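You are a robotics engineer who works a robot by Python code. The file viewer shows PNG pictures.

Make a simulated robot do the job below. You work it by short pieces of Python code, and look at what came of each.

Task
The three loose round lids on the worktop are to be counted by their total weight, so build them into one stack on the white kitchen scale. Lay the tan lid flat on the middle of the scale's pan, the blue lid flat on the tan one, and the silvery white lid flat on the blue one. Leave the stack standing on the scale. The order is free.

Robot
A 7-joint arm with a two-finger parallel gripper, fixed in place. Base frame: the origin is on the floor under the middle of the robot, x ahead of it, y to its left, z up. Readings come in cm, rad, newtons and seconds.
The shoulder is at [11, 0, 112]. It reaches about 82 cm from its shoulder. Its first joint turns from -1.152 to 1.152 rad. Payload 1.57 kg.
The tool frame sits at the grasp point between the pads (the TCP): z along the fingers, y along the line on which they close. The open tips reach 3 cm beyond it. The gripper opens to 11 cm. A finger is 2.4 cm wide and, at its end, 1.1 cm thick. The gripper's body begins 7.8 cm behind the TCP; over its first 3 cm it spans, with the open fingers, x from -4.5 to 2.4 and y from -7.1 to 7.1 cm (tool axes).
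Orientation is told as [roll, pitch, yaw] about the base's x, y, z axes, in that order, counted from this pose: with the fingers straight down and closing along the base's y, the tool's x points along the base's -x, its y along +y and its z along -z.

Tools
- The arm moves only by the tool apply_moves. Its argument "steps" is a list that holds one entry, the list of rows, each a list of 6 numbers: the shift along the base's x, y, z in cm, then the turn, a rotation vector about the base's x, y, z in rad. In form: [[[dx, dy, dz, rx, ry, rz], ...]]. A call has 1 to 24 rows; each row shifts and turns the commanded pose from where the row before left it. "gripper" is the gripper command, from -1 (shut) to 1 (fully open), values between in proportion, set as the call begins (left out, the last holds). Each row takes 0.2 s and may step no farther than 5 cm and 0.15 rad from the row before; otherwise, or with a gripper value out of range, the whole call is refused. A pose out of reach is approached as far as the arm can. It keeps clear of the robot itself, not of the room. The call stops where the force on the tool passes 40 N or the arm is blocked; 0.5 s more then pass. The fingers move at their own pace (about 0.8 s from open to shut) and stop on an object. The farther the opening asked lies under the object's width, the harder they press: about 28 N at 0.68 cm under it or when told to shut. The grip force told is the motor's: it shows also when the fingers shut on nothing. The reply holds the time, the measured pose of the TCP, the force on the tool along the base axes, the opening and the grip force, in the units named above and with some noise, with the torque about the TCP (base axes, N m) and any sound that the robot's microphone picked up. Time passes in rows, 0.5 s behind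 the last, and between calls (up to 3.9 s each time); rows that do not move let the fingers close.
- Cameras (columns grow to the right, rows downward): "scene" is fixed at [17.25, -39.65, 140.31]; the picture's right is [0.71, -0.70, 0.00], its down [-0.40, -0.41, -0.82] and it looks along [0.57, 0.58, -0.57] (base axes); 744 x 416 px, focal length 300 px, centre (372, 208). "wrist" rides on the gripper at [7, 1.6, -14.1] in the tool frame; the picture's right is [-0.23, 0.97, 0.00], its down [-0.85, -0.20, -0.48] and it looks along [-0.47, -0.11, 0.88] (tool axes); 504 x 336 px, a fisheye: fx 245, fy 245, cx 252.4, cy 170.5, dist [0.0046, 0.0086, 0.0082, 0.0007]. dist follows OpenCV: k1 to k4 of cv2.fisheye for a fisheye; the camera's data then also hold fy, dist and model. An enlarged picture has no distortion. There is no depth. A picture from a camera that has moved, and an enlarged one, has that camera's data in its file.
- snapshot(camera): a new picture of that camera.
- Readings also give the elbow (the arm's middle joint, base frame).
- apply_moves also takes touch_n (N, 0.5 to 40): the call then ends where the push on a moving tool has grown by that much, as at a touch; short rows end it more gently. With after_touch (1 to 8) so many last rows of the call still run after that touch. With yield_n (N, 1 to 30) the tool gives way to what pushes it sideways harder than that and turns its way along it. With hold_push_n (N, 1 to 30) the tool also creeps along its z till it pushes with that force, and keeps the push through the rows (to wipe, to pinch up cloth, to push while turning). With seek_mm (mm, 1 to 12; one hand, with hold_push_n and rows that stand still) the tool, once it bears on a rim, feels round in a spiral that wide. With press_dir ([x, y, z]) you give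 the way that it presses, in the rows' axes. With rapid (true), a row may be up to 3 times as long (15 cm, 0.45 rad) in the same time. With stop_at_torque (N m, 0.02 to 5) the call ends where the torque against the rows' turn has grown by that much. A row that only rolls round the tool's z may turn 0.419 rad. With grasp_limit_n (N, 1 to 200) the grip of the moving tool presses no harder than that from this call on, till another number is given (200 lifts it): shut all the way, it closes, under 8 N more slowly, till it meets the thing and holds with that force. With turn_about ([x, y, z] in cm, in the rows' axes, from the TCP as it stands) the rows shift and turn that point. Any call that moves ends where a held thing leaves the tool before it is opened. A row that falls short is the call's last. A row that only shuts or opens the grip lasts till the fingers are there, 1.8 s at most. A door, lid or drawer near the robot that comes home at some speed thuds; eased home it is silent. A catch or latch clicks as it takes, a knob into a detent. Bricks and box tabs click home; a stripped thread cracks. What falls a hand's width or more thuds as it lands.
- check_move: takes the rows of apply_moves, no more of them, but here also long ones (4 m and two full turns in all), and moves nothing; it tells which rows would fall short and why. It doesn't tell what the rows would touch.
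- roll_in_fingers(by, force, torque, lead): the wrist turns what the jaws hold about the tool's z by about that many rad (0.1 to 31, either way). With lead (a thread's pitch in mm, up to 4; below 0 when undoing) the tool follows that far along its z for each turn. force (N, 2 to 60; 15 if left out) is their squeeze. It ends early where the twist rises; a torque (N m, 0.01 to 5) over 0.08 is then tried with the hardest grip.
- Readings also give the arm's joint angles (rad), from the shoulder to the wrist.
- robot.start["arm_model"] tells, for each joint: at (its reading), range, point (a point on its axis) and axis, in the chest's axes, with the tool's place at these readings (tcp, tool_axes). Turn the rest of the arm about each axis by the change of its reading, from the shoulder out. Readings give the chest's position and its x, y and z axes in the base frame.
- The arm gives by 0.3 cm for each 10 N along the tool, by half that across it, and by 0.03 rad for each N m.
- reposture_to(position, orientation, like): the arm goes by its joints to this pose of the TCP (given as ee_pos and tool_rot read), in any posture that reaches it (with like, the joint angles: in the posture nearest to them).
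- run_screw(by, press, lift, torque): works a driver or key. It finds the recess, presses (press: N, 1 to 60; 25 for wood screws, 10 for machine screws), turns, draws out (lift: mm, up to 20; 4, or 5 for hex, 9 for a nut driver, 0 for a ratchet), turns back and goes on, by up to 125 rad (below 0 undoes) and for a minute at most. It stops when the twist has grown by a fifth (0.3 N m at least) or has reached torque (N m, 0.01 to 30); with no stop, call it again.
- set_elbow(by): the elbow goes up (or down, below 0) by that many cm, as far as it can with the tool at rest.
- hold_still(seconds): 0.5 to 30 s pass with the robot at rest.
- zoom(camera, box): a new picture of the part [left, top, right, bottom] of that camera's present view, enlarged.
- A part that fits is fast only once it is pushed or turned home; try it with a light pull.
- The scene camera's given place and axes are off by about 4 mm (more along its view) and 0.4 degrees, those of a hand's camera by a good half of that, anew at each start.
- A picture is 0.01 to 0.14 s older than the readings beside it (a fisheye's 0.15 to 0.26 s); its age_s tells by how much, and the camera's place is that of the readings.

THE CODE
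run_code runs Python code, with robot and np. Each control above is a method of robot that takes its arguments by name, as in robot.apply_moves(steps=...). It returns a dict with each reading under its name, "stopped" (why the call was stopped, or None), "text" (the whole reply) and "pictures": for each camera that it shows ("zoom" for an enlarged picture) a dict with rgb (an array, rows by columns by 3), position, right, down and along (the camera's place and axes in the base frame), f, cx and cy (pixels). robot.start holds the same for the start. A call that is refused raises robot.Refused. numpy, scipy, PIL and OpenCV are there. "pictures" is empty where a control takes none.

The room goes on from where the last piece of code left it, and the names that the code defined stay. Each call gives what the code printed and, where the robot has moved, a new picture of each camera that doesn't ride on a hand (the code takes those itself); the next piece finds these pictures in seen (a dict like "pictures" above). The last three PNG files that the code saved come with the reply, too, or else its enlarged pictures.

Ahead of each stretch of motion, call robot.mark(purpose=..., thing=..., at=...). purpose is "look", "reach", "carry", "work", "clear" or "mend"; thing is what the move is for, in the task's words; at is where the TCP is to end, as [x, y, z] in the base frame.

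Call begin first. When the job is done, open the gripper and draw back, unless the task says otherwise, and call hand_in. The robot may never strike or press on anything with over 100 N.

Request:
begin()

```text
The code runs in /workdir/runs/start0.
clock: 0.0
ee_pos: [36.65, 30.85, 116.24]
tool_rot: [0.001, 0.0, 0.0]
ft_force: [-0.3, -0.3, 0.0]
torque: [0.02, 0.02, -0.03]
opening: 10.99
gripper_force: 0.2
joint angles: [-0.878, 0.393, 0.173, 1.379, -0.066, 1.377, 1.052]
elbow: [20.32, 12.1, 142.26]
chest position: [10.97, 0.03, 111.91]
chest axes: [[1.0, 0.0, 0.0], [0.0, 1.0, 0.0], [0.0, 0.0, 1.0]]
at 0 s; pictures: scene
```

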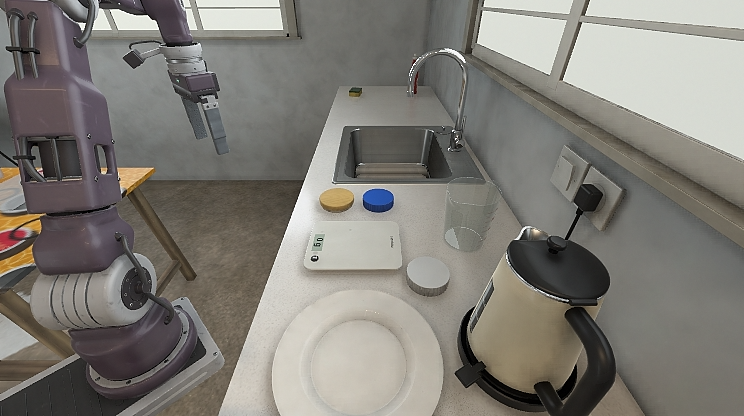

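```python
print(robot.start.keys())
print(robot.start['arm_model'])
p=robot.start['pictures']['scene']
print({k:v for k,v in p.items() if k!='rgb'})
from PIL import Image
z1=robot.zoom(camera='scene',box=[290,170,470,310])
print(z1['text'])
q=z1['pictures']['zoom'];print({k:v for k,v in q.items() if k!='rgb'}, q['rgb'].shape)
w=robot.snapshot(camera='wrist')
print(w['text'])
q=w['pictures']['wrist'];print({k:v for k,v in q.items() if k!='rgb'}, q['rgb'].shape)
Image.fromarray(z1['pictures']['zoom']['rgb']).save('z1.png')
Image.fromarray(q['rgb']).save('w.png')
```

```text
dict_keys(['stopped', 'text', 'clock', 'ee_pos', 'tool_rot', 'ft_force', 'torque', 'opening', 'gripper_force', 'joint angles', 'elbow', 'chest position', 'chest axes', 'pictures', 'arm_model'])
{'at': [-0.87842, 0.392, 0.17314, 1.37881, -0.0672, 1.37637, 1.05156], 'range': [[-1.11701, 1.11701], [-1.46608, 2.05949], [-2.56563, 2.56563], [0.03491, 2.56563], [-2.86234, 2.86234], [-2.00713, 2.00713], [-3.00197, 3.00197]], 'point': [[0.0, 0.0, -11.4], [0.0, 0.0, 0.0], [2.46, 2.97, 9.33], [9.41, 12.07, 30.08], [13.62, 19.08, 31.21], [25.71, 30.89, 28.01], [25.71, 30.89, 21.61]], 'axis': [[0.0, 0.0, -1.0], [-0.7697, 0.6384, 0.0], [0.2438, 0.294, 0.9242], [-0.8598, 0.5063, 0.0658], [0.4868, 0.8519, -0.193], [-0.8682, 0.4962, -0.0001], [0.0002, 0.0002, -1.0]], 'slides': [False, False, False, False, False, False, False], 'tcp': [25.71, 30.89, 4.31], 'tool_axes': [[-1.0, 0.0, -0.0002], [0.0, 1.0, 0.0002], [0.0002, 0.0002, -1.0]]}
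{'position': array([ 17.25, -39.65, 140.31]), 'right': array([ 0.7122, -0.702 ,  0.    ]), 'down': array([-0.4028, -0.4086, -0.819 ]), 'along': array([ 0.5749,  0.5833, -0.5738]), 'f': 300.5, 'cx': 372.0, 'cy': 208.0, 'age_s': 0.04}
2.97 times; it has an f, cx and cy of its own
{'position': array([ 17.25, -39.65, 140.31]), 'right': array([ 0.7122, -0.702 ,  0.    ]), 'down': array([-0.4028, -0.4086, -0.819 ]), 'along': array([ 0.5749,  0.5833, -0.5738]), 'f': 893.0, 'cx': 348.2, 'cy': 112.9, 'age_s': 0.04} (416, 744, 3)
taken
{'position': array([ 29.81,  32.53, 130.32]), 'right': array([ 2.267e-01,  9.740e-01, -7.000e-04]), 'down': array([ 0.8558, -0.1989,  0.4774]), 'along': array([ 0.4649, -0.1089, -0.8786]), 'f': 245.0, 'cx': 252.4, 'cy': 170.5, 'fy': 245.0, 'dist': array([0.0046, 0.0086, 0.0082, 0.0007]), 'model': 'fisheye', 'age_s': 0.187} (336, 504, 3)
at 0 s; pictures: z1.png, w.png
```

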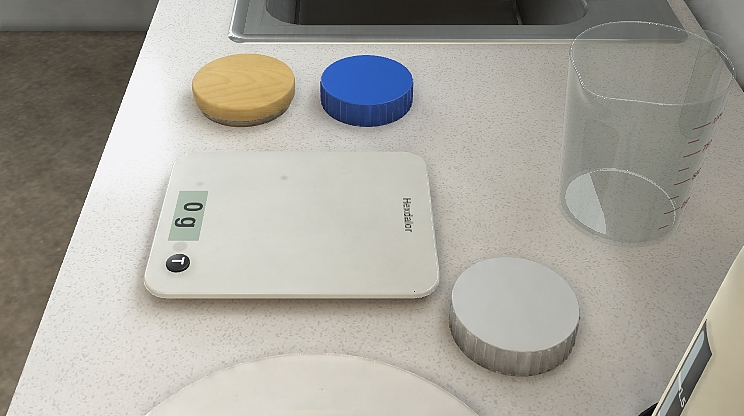

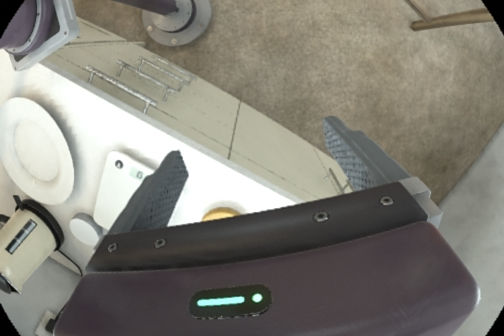

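```python
def Z(cam,box,name=None):
    r=robot.zoom(camera=cam,box=box); q=r['pictures']['zoom']
    if name: Image.fromarray(q['rgb']).save(name)
    print(r['text'],{k:v for k,v in q.items() if k!='rgb'},q['rgb'].shape)
    return q
zA=Z('scene',[296,170,420,240],'zA.png')
zB=Z('scene',[292,212,416,282],'zB.png')
zW=Z('wrist',[50,135,190,255],'zW.png')
w0=w['pictures']['wrist']
```

```text
5.94 times; it has an f, cx and cy of its own {'position': array([ 17.25, -39.65, 140.31]), 'right': array([ 0.7122, -0.702 ,  0.    ]), 'down': array([-0.4028, -0.4086, -0.819 ]), 'along': array([ 0.5749,  0.5833, -0.5738]), 'f': 1786.1, 'cx': 455.2, 'cy': 225.8, 'age_s': 0.04} (416, 744, 3)
5.94 times; it has an f, cx and cy of its own {'position': array([ 17.25, -39.65, 140.31]), 'right': array([ 0.7122, -0.702 ,  0.    ]), 'down': array([-0.4028, -0.4086, -0.819 ]), 'along': array([ 0.5749,  0.5833, -0.5738]), 'f': 1786.1, 'cx': 479.0, 'cy': -23.8, 'age_s': 0.04} (416, 744, 3)
2.38 times; it has an f, cx and cy of its own {'position': array([ 29.81,  32.53, 130.32]), 'right': array([ 2.267e-01,  9.740e-01, -7.000e-04]), 'down': array([ 0.8558, -0.1989,  0.4774]), 'along': array([ 0.4649, -0.1089, -0.8786]), 'f': 583.6, 'cx': 656.3, 'cy': 169.9, 'age_s': 0.187} (504, 504, 3)
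at 0 s; pictures: zA.png, zB.png, zW.png
```

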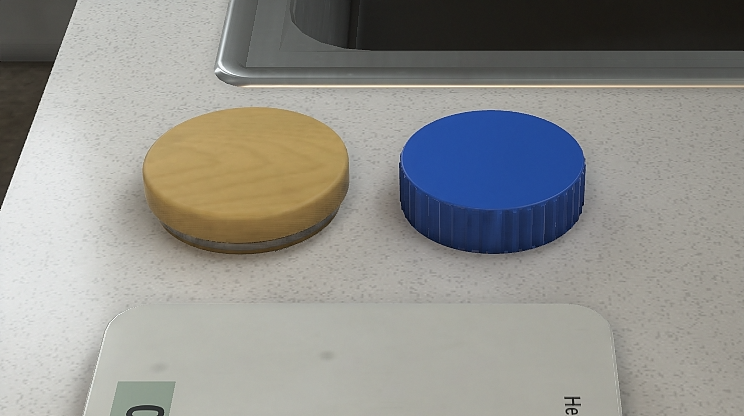

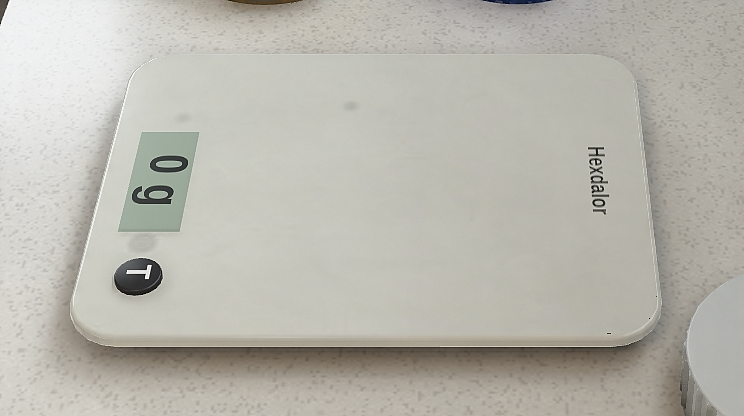

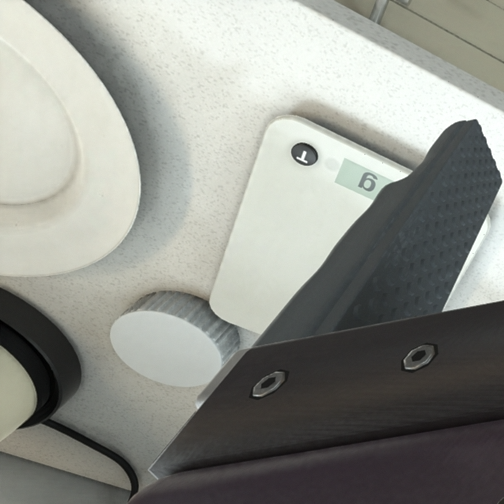

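```python
import cv2
def ray(c,u,v):
    if c.get('model')=='fisheye':
        K=np.array([[c['f'],0,c['cx']],[0,c['fy'],c['cy']],[0,0,1.]])
        x,y=cv2.fisheye.undistortPoints(np.array([[[u,v]]],float),K,np.array(c['dist'],float))[0,0]
    else:
        x,y=(u-c['cx'])/c['f'],(v-c['cy'])/c['f']
    d=c['right']*x+c['down']*y+c['along']
    return np.array(c['position'],float),d/np.linalg.norm(d)
def tri(*rs):
    A=np.zeros((3,3));b=np.zeros(3)
    for o,d in rs:
        M=np.eye(3)-np.outer(d,d);A+=M;b+=M@o
    p=np.linalg.solve(A,b)
    return p,[np.linalg.norm(np.cross(p-o,d)) for o,d in rs]
def onz(c,u,v,z):
    o,d=ray(c,u,v);return o+d*(z-o[2])/d[2]
def proj(c,P):
    P=np.atleast_2d(P)-c['position']
    X=np.stack([P@c['right'],P@c['down'],P@c['along']],1)
    if c.get('model')=='fisheye':
        K=np.array([[c['f'],0,c['cx']],[0,c['fy'],c['cy']],[0,0,1.]])
        return cv2.fisheye.projectPoints(X[:,None,:],np.zeros(3),np.zeros(3),K,np.array(c['dist'],float))[0][:,0]
    return np.stack([c['cx']+c['f']*X[:,0]/X[:,2],c['cy']+c['f']*X[:,1]/X[:,2]],1)
zC=Z('scene',[370,240,494,310],'zC.png')
print('T',tri(ray(zB,138,274),ray(zW,304,155)))
print('disp corner',tri(ray(zB,118.5,231.5),ray(zW,345,158)))
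print('disp corner',tri(ray(zB,180,232),ray(zW,335,182)))
q=z1['pictures']['zoom']
print('white',tri(ray(q,515.5,303),ray(zW,166,349)))
```

```text
5.94 times; it has an f, cx and cy of its own {'position': array([ 17.25, -39.65, 140.31]), 'right': array([ 0.7122, -0.702 ,  0.    ]), 'down': array([-0.4028, -0.4086, -0.819 ]), 'along': array([ 0.5749,  0.5833, -0.5738]), 'f': 1786.1, 'cx': 15.4, 'cy': -190.2, 'age_s': 0.04} (416, 744, 3)
T (array([42.33427377,  3.6563341 , 93.00739249]), [np.float64(0.29304231285939597), np.float64(0.29304231285939797)])
disp corner (array([43.27955513,  6.26959352, 92.8105492 ]), [np.float64(0.30566350066045056), np.float64(0.3056635006604532)])
disp corner (array([44.95124923,  4.59908125, 92.80079333]), [np.float64(0.2979816265938694), np.float64(0.29798162659385635)])
white (array([ 56.43499132, -16.81731175,  93.6232142 ]), [np.float64(0.25695093187377305), np.float64(0.25695093187376417)])
at 0 s; pictures: zC.png
```

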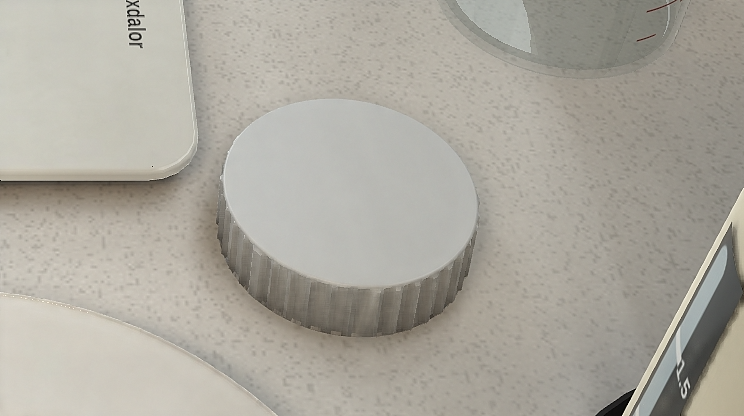

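```python
from scipy.optimize import least_squares
def fitc(c,pts,z):
    P=np.array([onz(c,u,v,z) for u,v in pts])[:,:2]
    r=least_squares(lambda a:np.linalg.norm(P-a[:2],axis=1)-a[2],[*P.mean(0),4])
    return r.x,np.abs(r.fun).max()
def zbottom(c,cen,r,u,v):
    f=lambda z:np.linalg.norm(onz(c,u,v,z[0])[:2]-cen)-r
    return least_squares(f,[94]).x[0]
wp=[(335,98),(223,175),(479,205),(365,288),(250,124),(428,125),(270,257),(455,259)]
bp=[(401,160),(585,160),(491,110),(495,209),(425,125),(557,125),(430,195),(560,195)]
tp=[(145,165),(347,155),(250,107),(245,214),(175,127),(320,122)]
for z in (93.0,93.3,93.6):
    a,e=fitc(zC,wp,z);print(z,'white',a,e,zbottom(zC,a[:2],a[2],358,337))
    a,e=fitc(zA,bp,z);print(z,'blue',a,e,zbottom(zA,a[:2],a[2],495,253))
    a,e=fitc(zA,tp,z);print(z,'tan',a,e,zbottom(zA,a[:2],a[2],245,243),zbottom(zA,a[:2],a[2]-.3,245,254))
for n,(u,v) in dict(fl=(139,53.5),fr=(634,54),nr=(660,335),nl=(65,335)).items(): print(n,onz(zB,u,v,92.8))
sc=p
for n,(u,v,z) in dict(cupbase=(465,237,91),cuptop=(472,189,104),ket=(560,262,112),ketbase=(520,355,92),edge1=(300,192,91),edge2=(222,410,91)).items(): print(n,onz(sc,u,v,z))
zD=Z('wrist',[180,180,260,240],'zD.png')
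```

```text
93.0 white [ 56.72791121 -16.50307662   4.4967445 ] 0.045553428727393985 90.466717933385
93.0 blue [70.03851147 11.28901558  4.47553926] 0.04340203088878436 90.48538123465998
93.0 tan [61.4095535  19.68189848  4.83856097] 0.07440745856766373 91.3808281733143 90.52697852271025
93.3 white [ 56.4775757  -16.64985482   4.46822995] 0.045264567418692 90.7827818653282
93.3 blue [69.70377139 10.96600343  4.44715918] 0.04312681189927847 90.80132681972283
93.3 tan [61.12953097 19.30566577  4.80787891] 0.07393562944918486 91.69109559020312 90.84129004040236
93.6 white [ 56.22724018 -16.79663303   4.4397154 ] 0.04497570610489898 91.09884579726662
93.6 blue [69.3690313  10.64299129  4.4187791 ] 0.04285159285117235 91.1172724048209
93.6 tan [60.84950843 18.92943306  4.77719685] 0.07346380036151423 92.00136300718472 91.15560155245431
fl [50.15000833 14.87859512 92.8       ]
fr [65.51502538 -0.31665877 92.8       ]
nr [ 53.68127671 -11.97509189  92.8       ]
nl [38.4143747   3.07316031 92.8       ]
cupbase [ 74.38537566 -14.98059744  91.        ]
cuptop [ 75.49534779 -13.52957634 104.        ]
ket [ 54.47781811 -36.87440924 112.        ]
ketbase [ 53.3730386  -37.78216503  92.        ]
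edge1 [56.84208026 32.26578773 91.        ]
edge2 [ 14.99686516 -10.74622269  91.        ]
5.97 times; it has an f, cx and cy of its own {'position': array([ 29.81,  32.53, 130.32]), 'right': array([ 2.267e-01,  9.740e-01, -7.000e-04]), 'down': array([ 0.8558, -0.1989,  0.4774]), 'along': array([ 0.4649, -0.1089, -0.8786]), 'f': 1462.6, 'cx': 457.4, 'cy': 3.6, 'age_s': 0.187} (504, 504, 3)
at 0 s; pictures: zD.png
```

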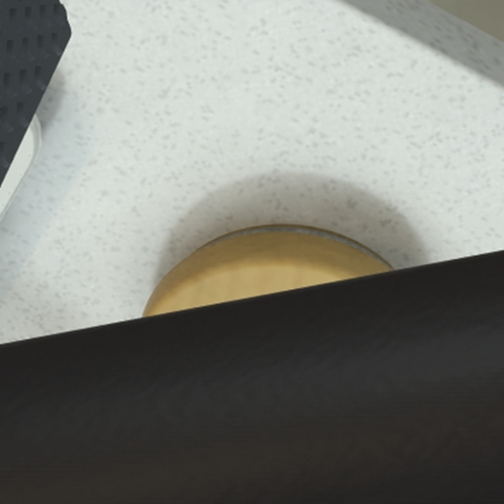

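```python
zK=Z('wrist',[0,180,110,310],'zK.png')
zS=Z('scene',[420,160,660,340],'zS.png')
s=np.array(robot.start['ee_pos'])
def chk(pts,s=s,y0=0):
    rows=[];c=np.array(s,float);y=y0
    for P,yy in pts:
        rows.append([*(np.array(P)-c),0,0,yy-y]);c=np.array(P,float);y=yy
    print(robot.check_move(steps=[rows])['text'])
a=-np.pi/4
chk([([60.85,18.9,102],a),([60.85,18.9,94.5],a),([60.85,18.9,100],a),([52,1.4,100],a),([52,1.4,96],a),([69.4,10.6,102],a),([69.4,10.6,94.5],a),([52,1.4,102],a),([56.2,-16.8,102],a),([56.2,-16.8,94.5],a)])
```

```text
0.98 times; it has an f, cx and cy of its own {'position': array([ 29.81,  32.53, 130.32]), 'right': array([ 2.267e-01,  9.740e-01, -7.000e-04]), 'down': array([ 0.8558, -0.1989,  0.4774]), 'along': array([ 0.4649, -0.1089, -0.8786]), 'f': 239.9, 'cx': 514.3, 'cy': -10.7, 'age_s': 0.187} (504, 504, 3)
2.31 times; it has an f, cx and cy of its own {'position': array([ 17.25, -39.65, 140.31]), 'right': array([ 0.7122, -0.702 ,  0.    ]), 'down': array([-0.4028, -0.4086, -0.819 ]), 'along': array([ 0.5749,  0.5833, -0.5738]), 'f': 694.6, 'cx': -16.3, 'cy': 110.9, 'age_s': 0.04} (416, 744, 3)
would fall short: row 6, 7 (row 6: the arm is stretched; short by 2.4 cm and 0.0 rad; another posture of the arm reaches the last pose)
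at 0 s; pictures: scene, zK.png, zS.png
```

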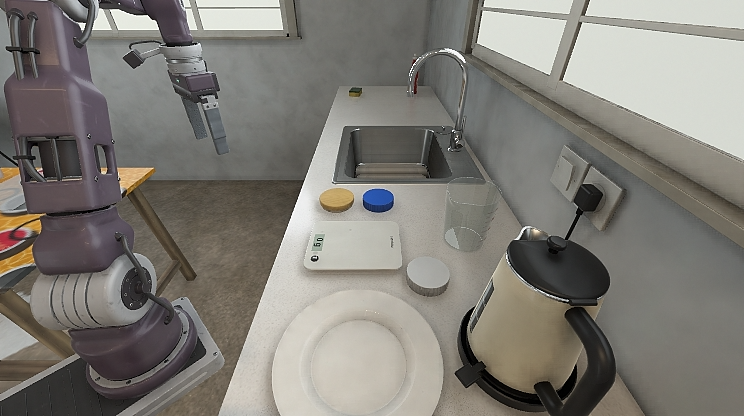

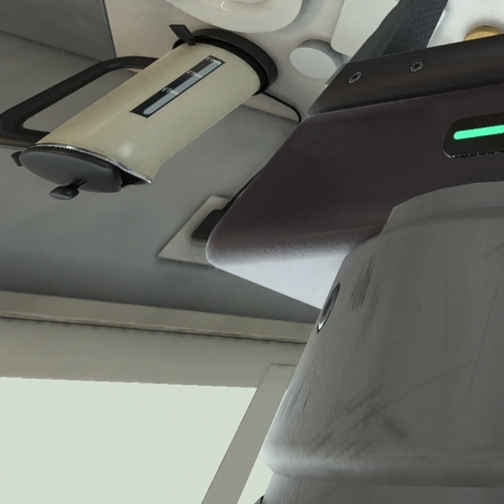

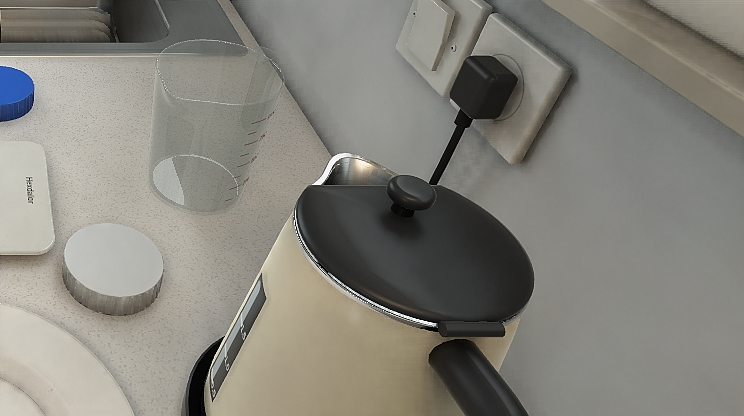

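```python
print('spout',tri(ray(zS,340,155),ray(zK,152,181)))
print('knob',tri(ray(zS,411,188),ray(zK,64,193)))
from scipy.spatial.transform import Rotation as Rot
def Rm(yaw,lean=0): return Rot.from_euler('xyz',[0,-lean,yaw])   # lean>0: fingertips point outward (+x)
def chk(pts,s=s,R0=Rm(0)):
    rows=[];c=np.array(s,float);R=R0
    for P,RR in pts:
        rows.append([*(np.array(P)-c),*(RR*R.inv()).as_rotvec()]);c=np.array(P,float);R=RR
    print(robot.check_move(steps=[rows])['text'])
print(Rm(0,.2).apply([0,0,-1]))
for L in (0.12,0.16,0.2):
  chk([([60.85,18.9,102],Rm(0)),([60.85,18.9,94.5],Rm(0)),([60.85,18.9,100],Rm(0)),([52,1.4,100],Rm(0)),([52,1.4,96],Rm(0)),([69.0,10.6,102],Rm(0,L)),([69.0,10.6,94.5],Rm(0,L)),([52,1.4,102],Rm(0,L)),([56.2,-16.8,102],Rm(-1.0)),([56.2,-16.8,94.5],Rm(-1.0)),([52,1.4,104],Rm(-1.0))])
print(fitc(sc,[(357,290),(272,375),(443,375),(300,313),(420,313)],93))
```

```text
spout (array([ 58.97496444, -30.6763029 , 112.07549734]), [np.float64(0.25867779035317795), np.float64(0.258677790353179)])
knob (array([ 54.49412525, -35.57578484, 114.93141248]), [np.float64(0.15496576851371988), np.float64(0.15496576851373553)])
[ 0.19866933  0.         -0.98006658]
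every row is in reach
every row is in reach
every row is in reach
(array([ 33.94408808, -19.56605293,  13.46894833]), np.float64(0.16264316492702768))
at 0 s; pictures: scene
```

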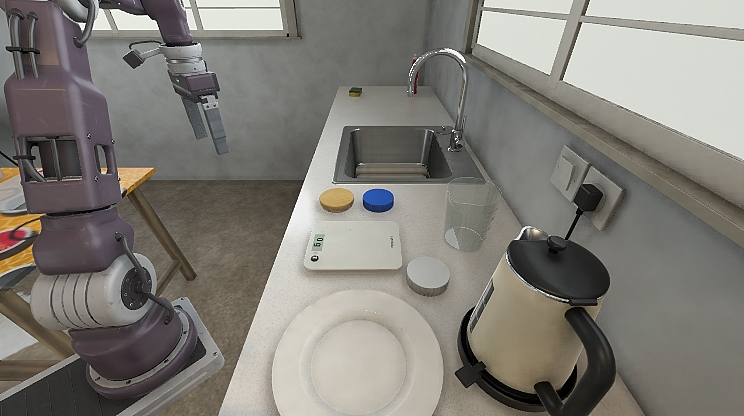

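```python
from scipy.spatial.transform import Slerp
from math import comb
cur=dict(p=np.array(robot.start['ee_pos'],float),R=Rm(0))
def plan(ctrl,R1=None,v=16.,rot_span=(0,1),nmin=3):
    """Bezier path from the commanded pose, eased at both ends"""
    C=np.array([cur['p'],*ctrl],float);n=len(C)-1
    t=np.linspace(0,1,400)
    B=sum(comb(n,i)*((1-t)**(n-i)*t**i)[:,None]*C[i] for i in range(n+1))
    L=np.r_[0,np.cumsum(np.linalg.norm(np.diff(B,axis=0),axis=1))]
    R0=cur['R'];R1=R0 if R1 is None else R1
    ang=(R1*R0.inv()).magnitude()
    N=int(min(24,max(nmin,np.ceil(L[-1]/v/0.2),np.ceil(ang/0.085/(rot_span[1]-rot_span[0])))))
    u=np.linspace(0,1,N+1);s_=0.35*u+0.65*(3*u**2-2*u**3)
    P=np.stack([np.interp(s_*L[-1],L,B[:,k]) for k in range(3)],1)
    f=np.clip((s_-rot_span[0])/(rot_span[1]-rot_span[0]),0,1)
    RR=Slerp([0,1],Rot.concatenate([R0,R1]))(f)
    rows=[[*map(float,P[i+1]-P[i]),*map(float,(RR[i+1]*RR[i].inv()).as_rotvec())] for i in range(N)]
    return rows,P,R1
def go(ctrl,R1=None,v=16.,rot_span=(0,1),nmin=3,**kw):
    rows,P,R1=plan(ctrl,R1,v,rot_span,nmin)
    r=robot.apply_moves(steps=[rows],**kw)
    cur['p']=P[-1].copy();cur['R']=R1
    if r['stopped']: cur['p']=np.array(r['ee_pos'],float)
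    print(r['stopped'],'|',r['text'].replace('\n','; '))
    return r
def snap(cam,name=None,k=2):
    q=robot.snapshot(camera=cam)['pictures'][cam]
    if name: Image.fromarray(q['rgb']).resize((q['rgb'].shape[1]*k,q['rgb'].shape[0]*k),Image.LANCZOS).save(name)
    return q
robot.mark(purpose='reach',thing='tan lid',at=[60.85,18.9,94.5])
r=go([[55,21.8,112],[60.85,18.9,108],[60.85,18.9,100.5]],v=16)
w1=snap('wrist','w1.png')
z1w=Z('wrist',[150,30,370,250],'z1w.png')
z1s=Z('scene',[280,150,404,220],'z1s.png')
```

```text
None | clock: 2.7; ee_pos: [60.94, 18.92, 100.5]; tool_rot: [0.001, 0.002, 0.0]; ft_force: [-0.2, 0.2, 0.0]; torque: [0.0, -0.01, -0.01]; opening: 10.99; gripper_force: 0.1; joint angles: [-0.394, 0.958, 0.14, 0.935, -0.119, 1.257, 0.513]; elbow: [37.68, 11.49, 129.18]; joints allow a turn about the tool's z of: [2.793, -4.014]; chest position: [10.97, 0.03, 111.91]; chest axes: [[1.0, 0.0, 0.0], [0.0, 1.0, 0.0], [0.0, 0.0, 1.0]]
1.89 times; it has an f, cx and cy of its own {'position': array([ 53.88,  20.73, 114.59]), 'right': array([2.286e-01, 9.735e-01, 1.000e-04]), 'down': array([ 0.8557, -0.2011,  0.4769]), 'along': array([ 0.4642, -0.109 , -0.879 ]), 'f': 462.0, 'cx': 231.6, 'cy': 330.2, 'age_s': 0.188} (504, 504, 3)
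5.94 times; it has an f, cx and cy of its own {'position': array([ 17.25, -39.66, 140.31]), 'right': array([ 0.7122, -0.702 ,  0.    ]), 'down': array([-0.4028, -0.4086, -0.819 ]), 'along': array([ 0.5749,  0.5833, -0.5738]), 'f': 1786.1, 'cx': 550.3, 'cy': 344.7, 'age_s': 0.04} (416, 744, 3)
at 3 s; pictures: scene, w1.png, z1w.png, z1s.png
```

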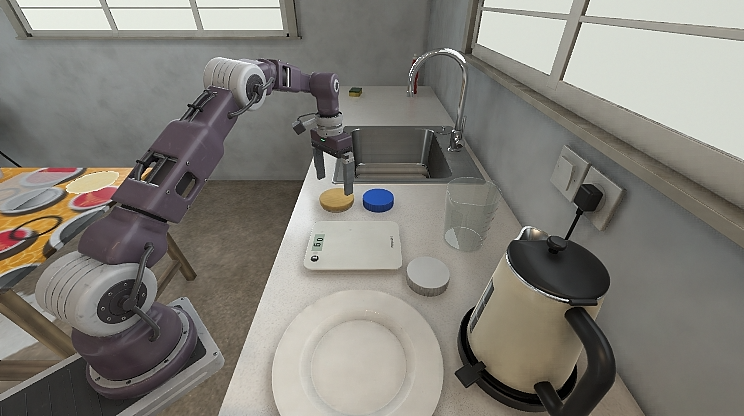

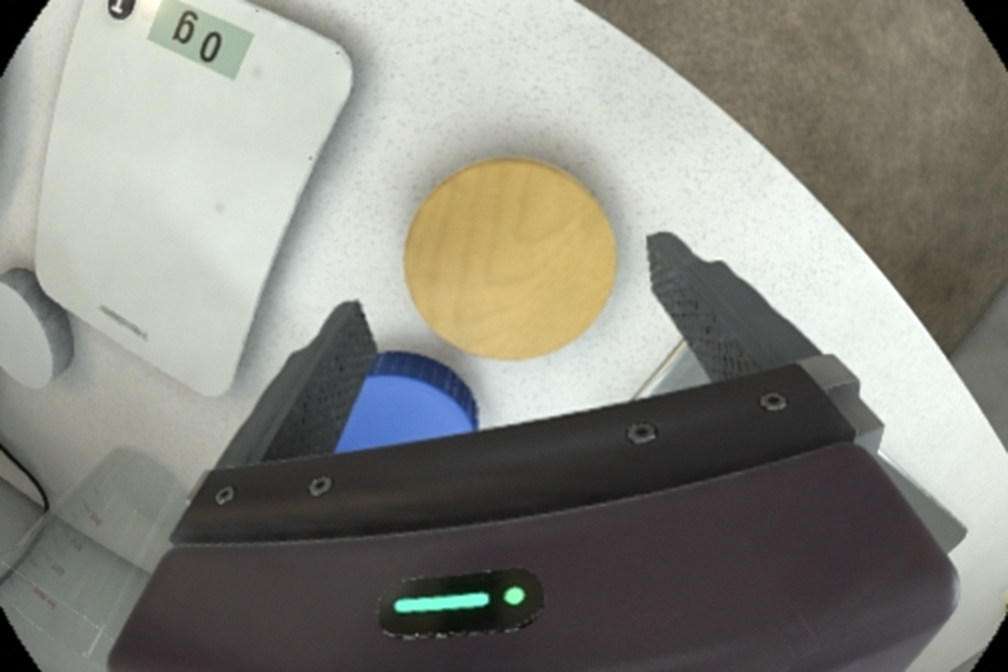

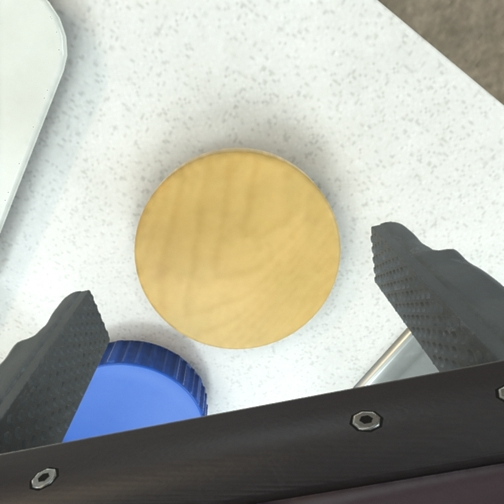

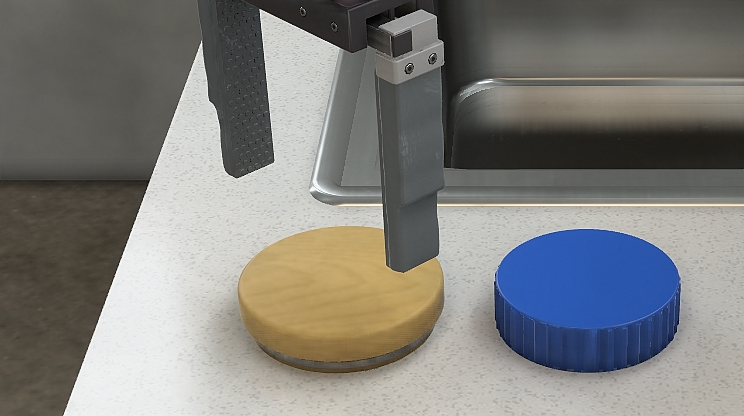

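```python
tw=[(135,250),(340,250),(238,348.5),(165,320),(310,320),(163,182),(312,184)]
for z in (93,93.3,93.6,94): print(z,fitc(z1w,tw,z),fitc(zA,tp,z))
print('spot',tri(ray(zB,350.5,106),ray(w1,219/2-.25,207/2-.25)))
print('spot2',tri(ray(zB,183,118),ray(w1,256/2-.25,72/2-.25)))
print('dc',tri(ray(zB,142,132),ray(w1,254/2-.25,35/2-.25)))
print('dc',tri(ray(zB,199,132),ray(w1,234/2-.25,80/2-.25)))
print('dc',tri(ray(zB,180,232),ray(w1,148/2-.25,38/2-.25)),tri(ray(zW,335,182),ray(w1,148/2-.25,38/2-.25)))
ee=np.array(r['ee_pos'])
tips=np.array([ee+[dx,dy,-3] for dy in(-5.5,5.5,-6.6,6.6) for dx in (-1.2,1.2)])
def overlay(c,Ps,name,k=2):
    im=cv2.resize(c['rgb'],None,fx=k,fy=k,interpolation=cv2.INTER_CUBIC)
    for u,v in proj(c,Ps): cv2.circle(im,(int(round(u*k)),int(round(v*k))),2,(255,0,0),-1)
    Image.fromarray(im).save(name)
overlay(z1w,tips,'o1.png');overlay(z1s,tips,'o2.png')
```

```text
93 (array([61.56809399, 19.21193786,  5.01567463]), np.float64(0.039757395873148305)) (array([61.4095535 , 19.68189848,  4.83856097]), np.float64(0.07440745856766373))
93.3 (array([61.46126545, 19.23303182,  4.94598022]), np.float64(0.03920495406968438)) (array([61.12953097, 19.30566577,  4.80787891]), np.float64(0.07393562944918486))
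93.6 (array([61.35443691, 19.25412578,  4.87628581]), np.float64(0.03865251227089761)) (array([60.84950843, 18.92943306,  4.77719685]), np.float64(0.07346380036151423))
94 (array([61.21199885, 19.28225107,  4.78335992]), np.float64(0.037915923205294355)) (array([60.47614505, 18.42778945,  4.73628744]), np.float64(0.07283469477196025))
spot (array([54.5656744 ,  5.79385788, 92.65709709]), [np.float64(0.10544285370565395), np.float64(0.10544285370564671)])
spot2 (array([49.0800485 , 10.13502548, 92.5978463 ]), [np.float64(0.10608423325154917), np.float64(0.10608423325154195)])
dc (array([47.32828402, 10.56802073, 92.60412844]), [np.float64(0.12485985609038215), np.float64(0.1248598560903952)])
dc (array([48.98553814,  8.91474212, 92.62349452]), [np.float64(0.1042362047524131), np.float64(0.10423620475239695)])
dc (array([44.79462283,  4.71357042, 92.55099169]), [np.float64(0.04733329915071186), np.float64(0.047333299150715956)]) (array([45.06628683,  4.97935966, 93.21435792]), [np.float64(0.15540557399335764), np.float64(0.15540557399335028)])
at 3 s; pictures: o1.png, o2.png
```

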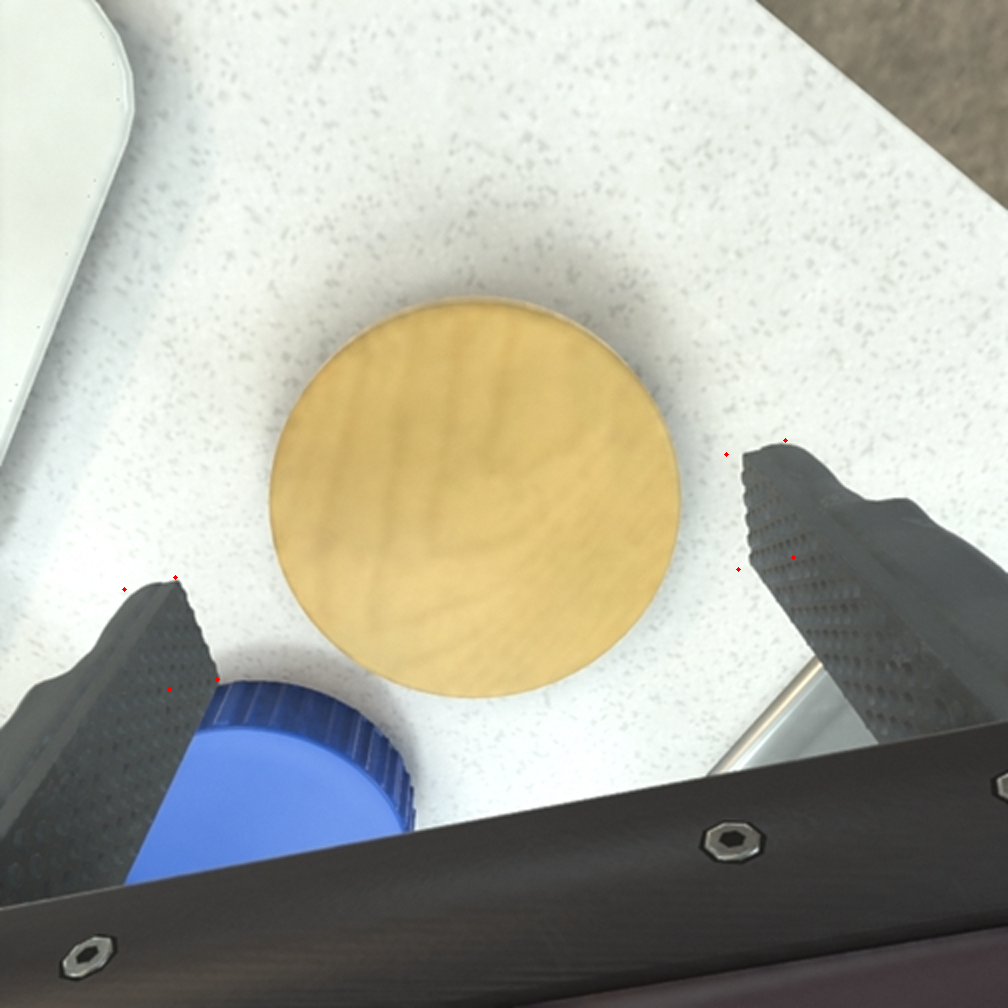

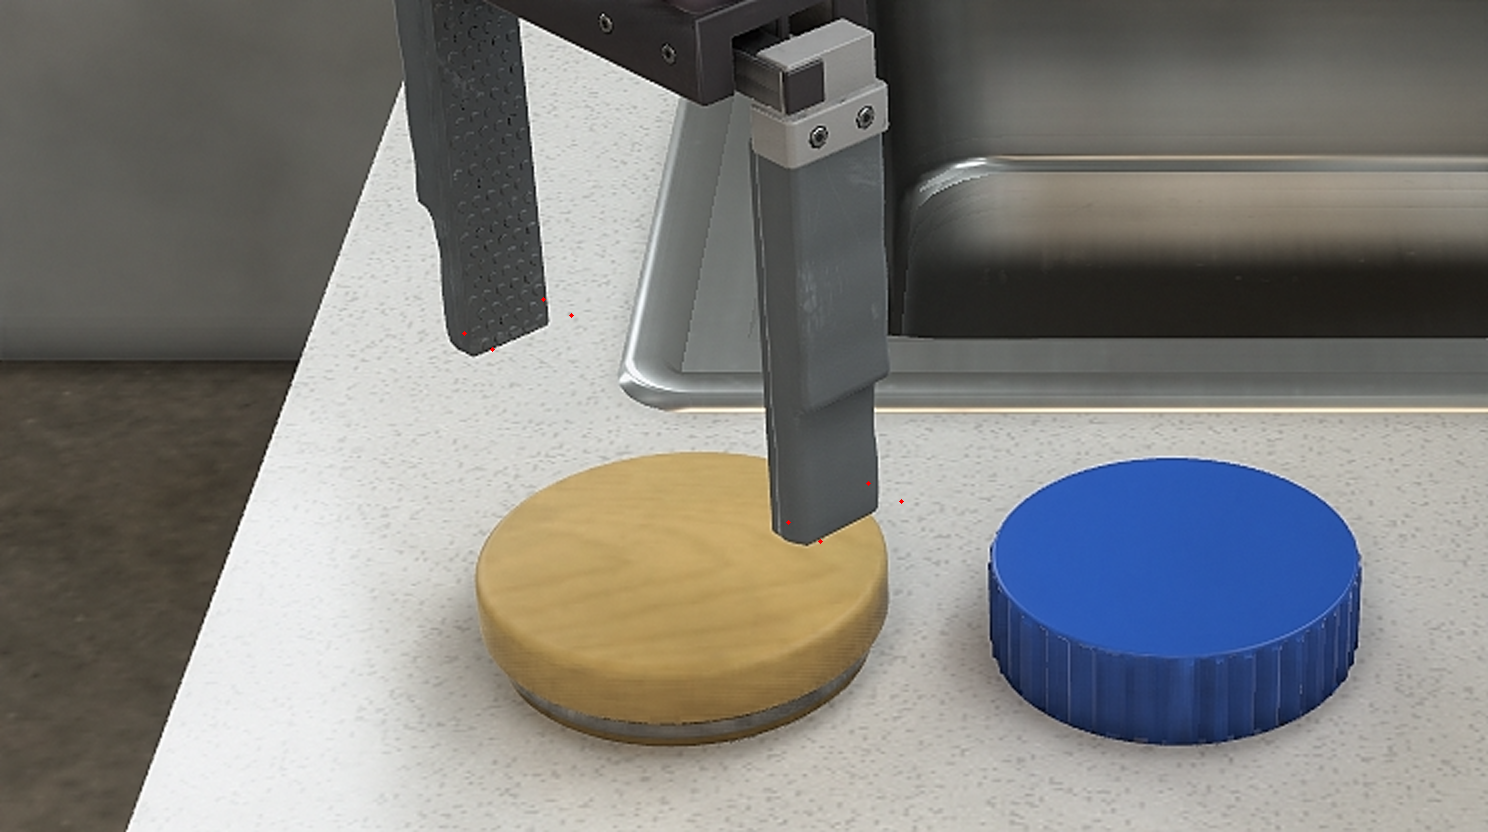

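```python
robot.mark(purpose='reach',thing='tan lid',at=[61.35,19.03,94.5])
r=go([[61.35,19.03,98.5],[61.35,19.03,97],[61.35,19.03,94.5]],v=6)
if not r['stopped'] and np.linalg.norm(r['ft_force'])<3:
    r=robot.apply_moves(steps=[[[0]*6]],gripper=-1,grasp_limit_n=18)
    print(r['text'])
w2=snap('wrist','w2.png')
z2s=Z('scene',[280,160,404,230],'z2s.png')
```

```text
None | clock: 4.3; ee_pos: [61.3, 19.0, 94.54]; tool_rot: [0.001, 0.0, 0.0]; ft_force: [-0.2, 0.7, 0.3]; torque: [-0.01, -0.01, -0.01]; opening: 10.99; gripper_force: 0.1; joint angles: [-0.398, 1.038, 0.12, 1.002, -0.115, 1.107, 0.511]; elbow: [38.9, 12.08, 126.73]; joints allow a turn about the tool's z of: [2.793, -4.014]; chest position: [10.97, 0.03, 111.91]; chest axes: [[1.0, 0.0, 0.0], [0.0, 1.0, 0.0], [0.0, 0.0, 1.0]]
clock: 5.4
ee_pos: [61.33, 18.98, 94.51]
tool_rot: [0.001, 0.0, 0.0]
ft_force: [0.4, -0.6, 0.4]
mean force: [0.15, -0.04, -0.12]
torque: [0.01, 0.01, -0.04]
opening: 9.87
gripper_force: 16.7
joint angles: [-0.398, 1.042, 0.122, 0.995, -0.117, 1.11, 0.513]
elbow: [38.78, 12.23, 126.79]
joints allow a turn about the tool's z of: [2.793, -4.014]
chest position: [10.97, 0.03, 111.91]
chest axes: [[1.0, 0.0, 0.0], [0.0, 1.0, 0.0], [0.0, 0.0, 1.0]]
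5.94 times; it has an f, cx and cy of its own {'position': array([ 17.25, -39.65, 140.31]), 'right': array([ 0.7122, -0.702 ,  0.    ]), 'down': array([-0.4028, -0.4086, -0.819 ]), 'along': array([ 0.5749,  0.5833, -0.5738]), 'f': 1786.1, 'cx': 550.3, 'cy': 285.3, 'age_s': 0.051} (416, 744, 3)
at 5 s; pictures: scene, w2.png, z2s.png
```

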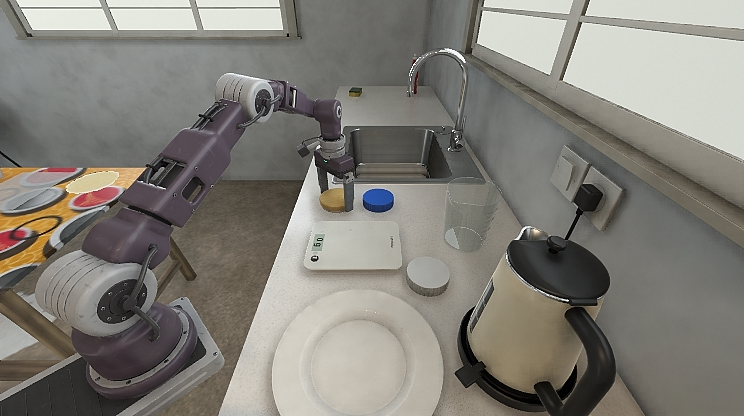

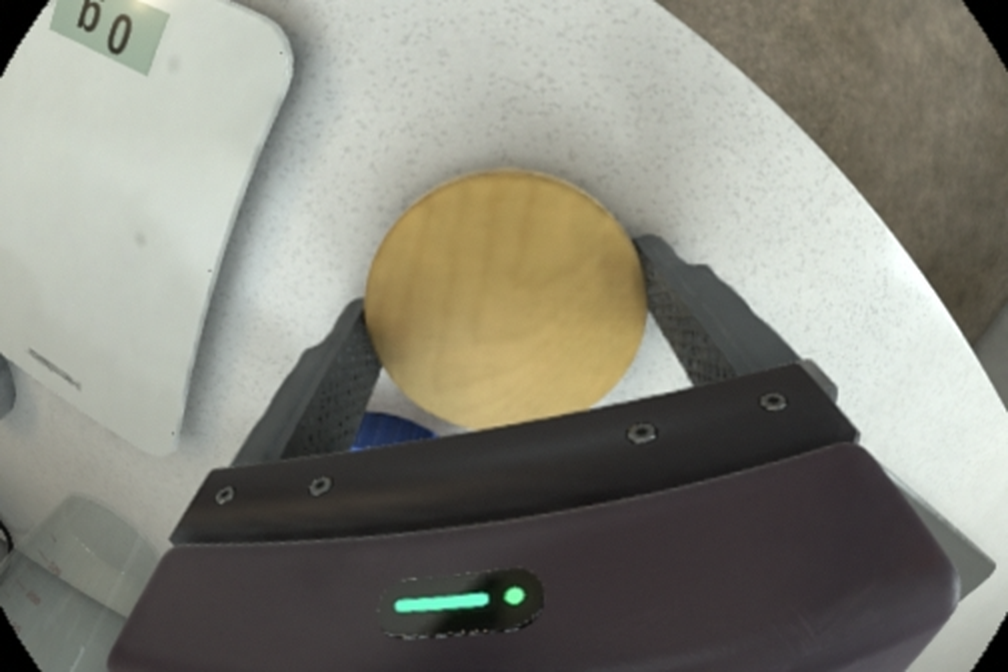

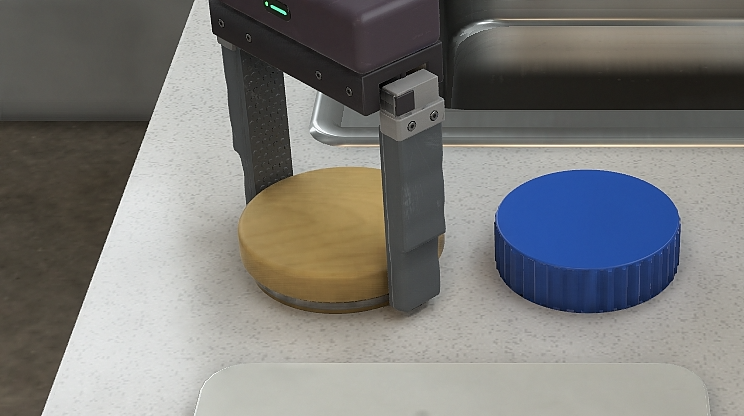

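```python
e=np.array([.703,.711,0]);n=np.array([.711,-.703,0])
def en(P): return np.round([P@e,P@n],2)
z=92.7
for nm,pts in dict(far=[(200,54),(560,55)],near=[(150,336),(580,336)],left=[(119,110),(80,280)],right=[(640,110),(656,280)]).items():
    print('scene',nm,[en(onz(zB,u,v,z)) for u,v in pts])
for nm,pts in dict(far=[(335,122),(250,335)],near=[(70,25),(38,220)],left=[(262,8),(320,36)],right=[(70,312),(185,386)]).items():
    print('wrist',nm,[en(onz(w1,u/2-.25,v/2-.25,z)) for u,v in pts])
t2=[(u/2-.25,v/2-.25) for u,v in [(365,300),(647,290),(400,388),(460,426),(615,385),(400,215),(610,215)]]
for z in(93.1,93.4,93.7):print(fitc(w2,t2,z))
```

```text
scene far [array([45.93, 27.84]), array([45.89, 43.58])]
scene near [array([29.24, 28.2 ]), array([29.27, 43.71])]
scene left [array([42.07, 24.94]), array([32.07, 25.15])]
scene right [array([42.11, 46.8 ]), array([32.1 , 46.68])]
wrist far [array([46.49, 28.31]), array([46.54, 40.89])]
wrist near [array([29.1 , 29.61]), array([29.44, 41.72])]
wrist left [array([40.64, 25.05]), array([43.97, 25.12])]
wrist right [array([33.15, 46.96]), array([43.26, 47.12])]
(array([61.6176898 , 18.9980154 ,  5.03687749]), np.float64(0.048395074799066684))
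(array([61.47555767, 19.03051836,  4.93837271]), np.float64(0.04744862609113287))
(array([61.33342553, 19.06302132,  4.83986794]), np.float64(0.04650217744223628))
at 5 s; pictures: none, as the robot has not moved
```

```python
robot.mark(purpose='carry',thing='tan lid',at=[52.35,1.15,96.25])
r=go([[61.35,19.03,102],[52.35,1.15,103],[52.35,1.15,97.2]],v=12)
def settle(d=1.6,step=0.2,f=2.0):
    r=robot.apply_moves(steps=[[[0,0,-step,0,0,0]]*int(round(d/step))],touch_n=f)
    cur['p'][2]=r['ee_pos'][2]
    print(r['stopped'],'|',r['text'].replace('\n','; '))
    return r
if not r['stopped']: r=settle()
w3=snap('wrist','w3.png')
z3s=Z('scene',[292,205,416,275],'z3s.png')
```

```text
None | clock: 8.0; ee_pos: [52.21, 1.07, 97.31]; tool_rot: [0.001, 0.0, 0.0]; ft_force: [0.4, 0.1, -0.6]; torque: [0.0, 0.03, 0.0]; opening: 9.87; gripper_force: 17.2; joint angles: [-0.11, 0.649, 0.045, 1.752, -0.04, 0.742, 0.175]; elbow: [33.27, 2.52, 137.0]; joints allow a turn about the tool's z of: [3.665, -4.189]; chest position: [10.97, 0.03, 111.91]; chest axes: [[1.0, 0.0, 0.0], [0.0, 1.0, 0.0], [0.0, 0.0, 1.0]]
stopped in row 7: the force on the tool changed by as much as was asked; the commanded pose now lies on the row's line, as far along as the tool got | clock: 9.9; ee_pos: [52.42, 1.25, 96.24]; tool_rot: [0.001, 0.0, 0.0]; ft_force: [0.0, -0.4, 0.2]; torque: [0.01, -0.01, 0.02]; opening: 9.87; gripper_force: 15.9; joint angles: [-0.112, 0.672, 0.044, 1.758, -0.04, 0.714, 0.176]; elbow: [33.77, 2.84, 136.58]; joints allow a turn about the tool's z of: [3.665, -4.189]; chest position: [10.97, 0.03, 111.91]; chest axes: [[1.0, 0.0, 0.0], [0.0, 1.0, 0.0], [0.0, 0.0, 1.0]]; stopped in row 7: the force on the tool changed by as much as was asked; the commanded pose now lies on the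 row's line, as far along as the tool got
5.94 times; it has an f, cx and cy of its own {'position': array([ 17.25, -39.66, 140.31]), 'right': array([ 0.7122, -0.702 ,  0.    ]), 'down': array([-0.4028, -0.4086, -0.819 ]), 'along': array([ 0.5749,  0.5833, -0.5738]), 'f': 1786.1, 'cx': 479.0, 'cy': 17.8, 'age_s': 0.042} (416, 744, 3)
at 10 s; pictures: scene, w3.png, z3s.png
```

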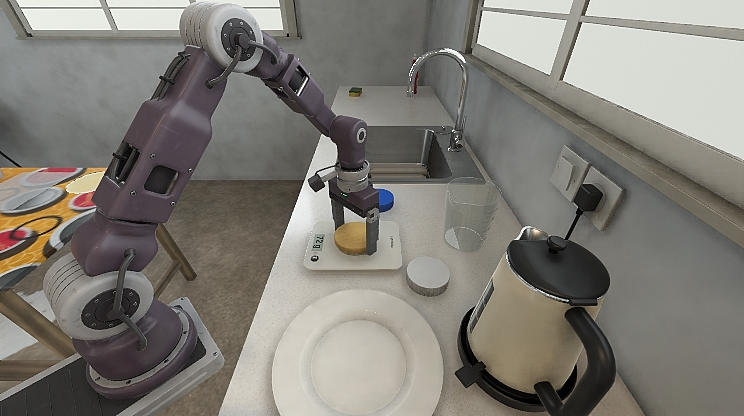

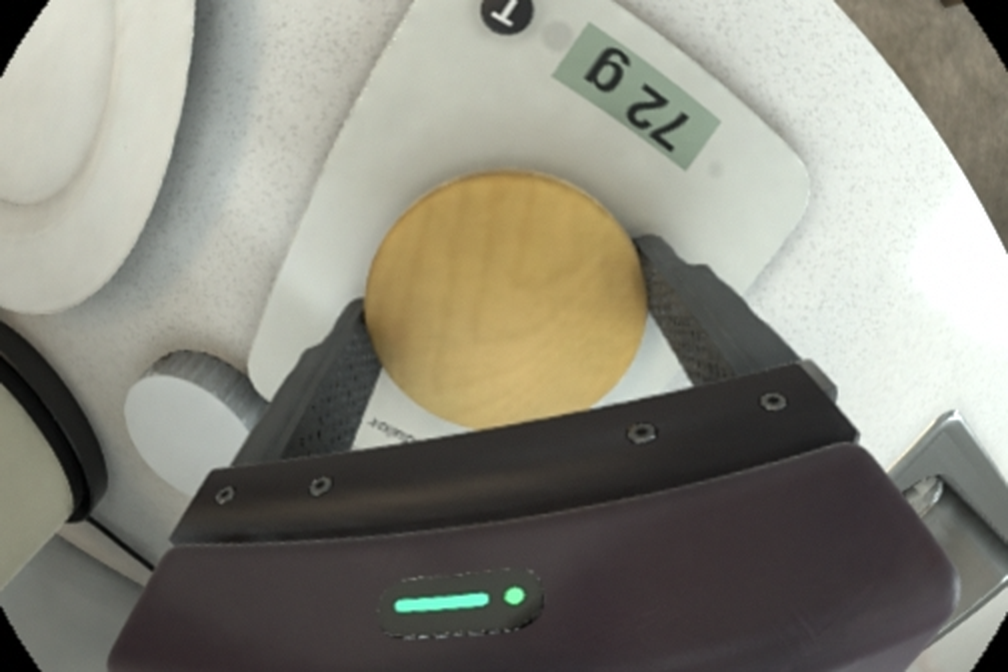

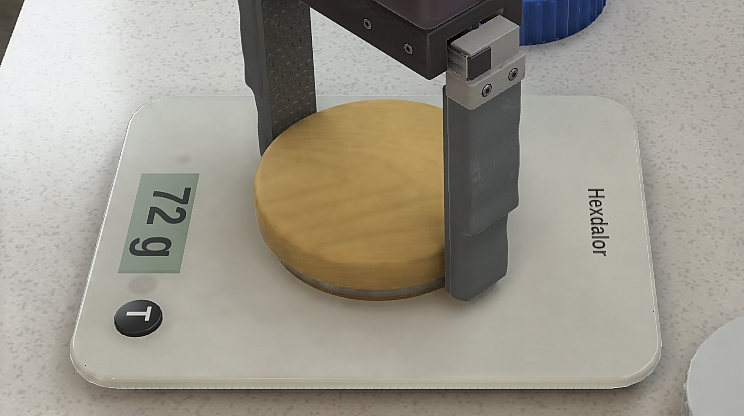

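```python
robot.mark(purpose='clear',thing='tan lid',at=[52.35,1.15,96.24])
r=robot.apply_moves(steps=[[[0]*6]],gripper=1);print(r['opening'],r['ee_pos'])
robot.mark(purpose='reach',thing='blue lid',at=[69.55,10.6,94.7])
r=go([[52.35,1.15,101],[52.35,1.15,103],[69.55,10.6,104],[69.55,10.6,99.5]],Rm(0,0.2),v=13,rot_span=(0.1,0.85))
w4=snap('wrist','w4.png')
z4w=Z('wrist',[150,20,370,240],'z4w.png')
z4s=Z('scene',[292,205,416,275],'z4s.png')
```

```text
11.01 [52.42, 1.25, 96.24]
None | clock: 13.1; ee_pos: [69.52, 10.57, 99.24]; tool_rot: [0.001, -0.197, -0.002]; ft_force: [1.0, -1.1, -0.3]; torque: [0.0, -0.05, 0.02]; opening: 11.01; gripper_force: 0.0; joint angles: [-0.239, 1.037, 0.108, 0.833, -0.168, 1.089, 0.351]; elbow: [40.36, 7.6, 126.47]; joints allow a turn about the tool's z of: [2.967, -3.665]; chest position: [10.97, 0.03, 111.91]; chest axes: [[1.0, 0.0, 0.0], [0.0, 1.0, 0.0], [0.0, 0.0, 1.0]]
1.85 times; it has an f, cx and cy of its own {'position': array([ 59.81,  12.19, 111.65]), 'right': array([0.224 , 0.9735, 0.0464]), 'down': array([ 0.7439, -0.2015,  0.6372]), 'along': array([ 0.6297, -0.1082, -0.7693]), 'f': 452.9, 'cx': 231.6, 'cy': 354.4, 'age_s': 0.217} (504, 504, 3)
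5.94 times; it has an f, cx and cy of its own {'position': array([ 17.25, -39.65, 140.31]), 'right': array([ 0.7122, -0.702 ,  0.    ]), 'down': array([-0.4028, -0.4086, -0.819 ]), 'along': array([ 0.5749,  0.5833, -0.5738]), 'f': 1786.1, 'cx': 479.0, 'cy': 17.8, 'age_s': 0.036} (416, 744, 3)
at 13 s; pictures: scene, w4.png, z4w.png, z4s.png
```

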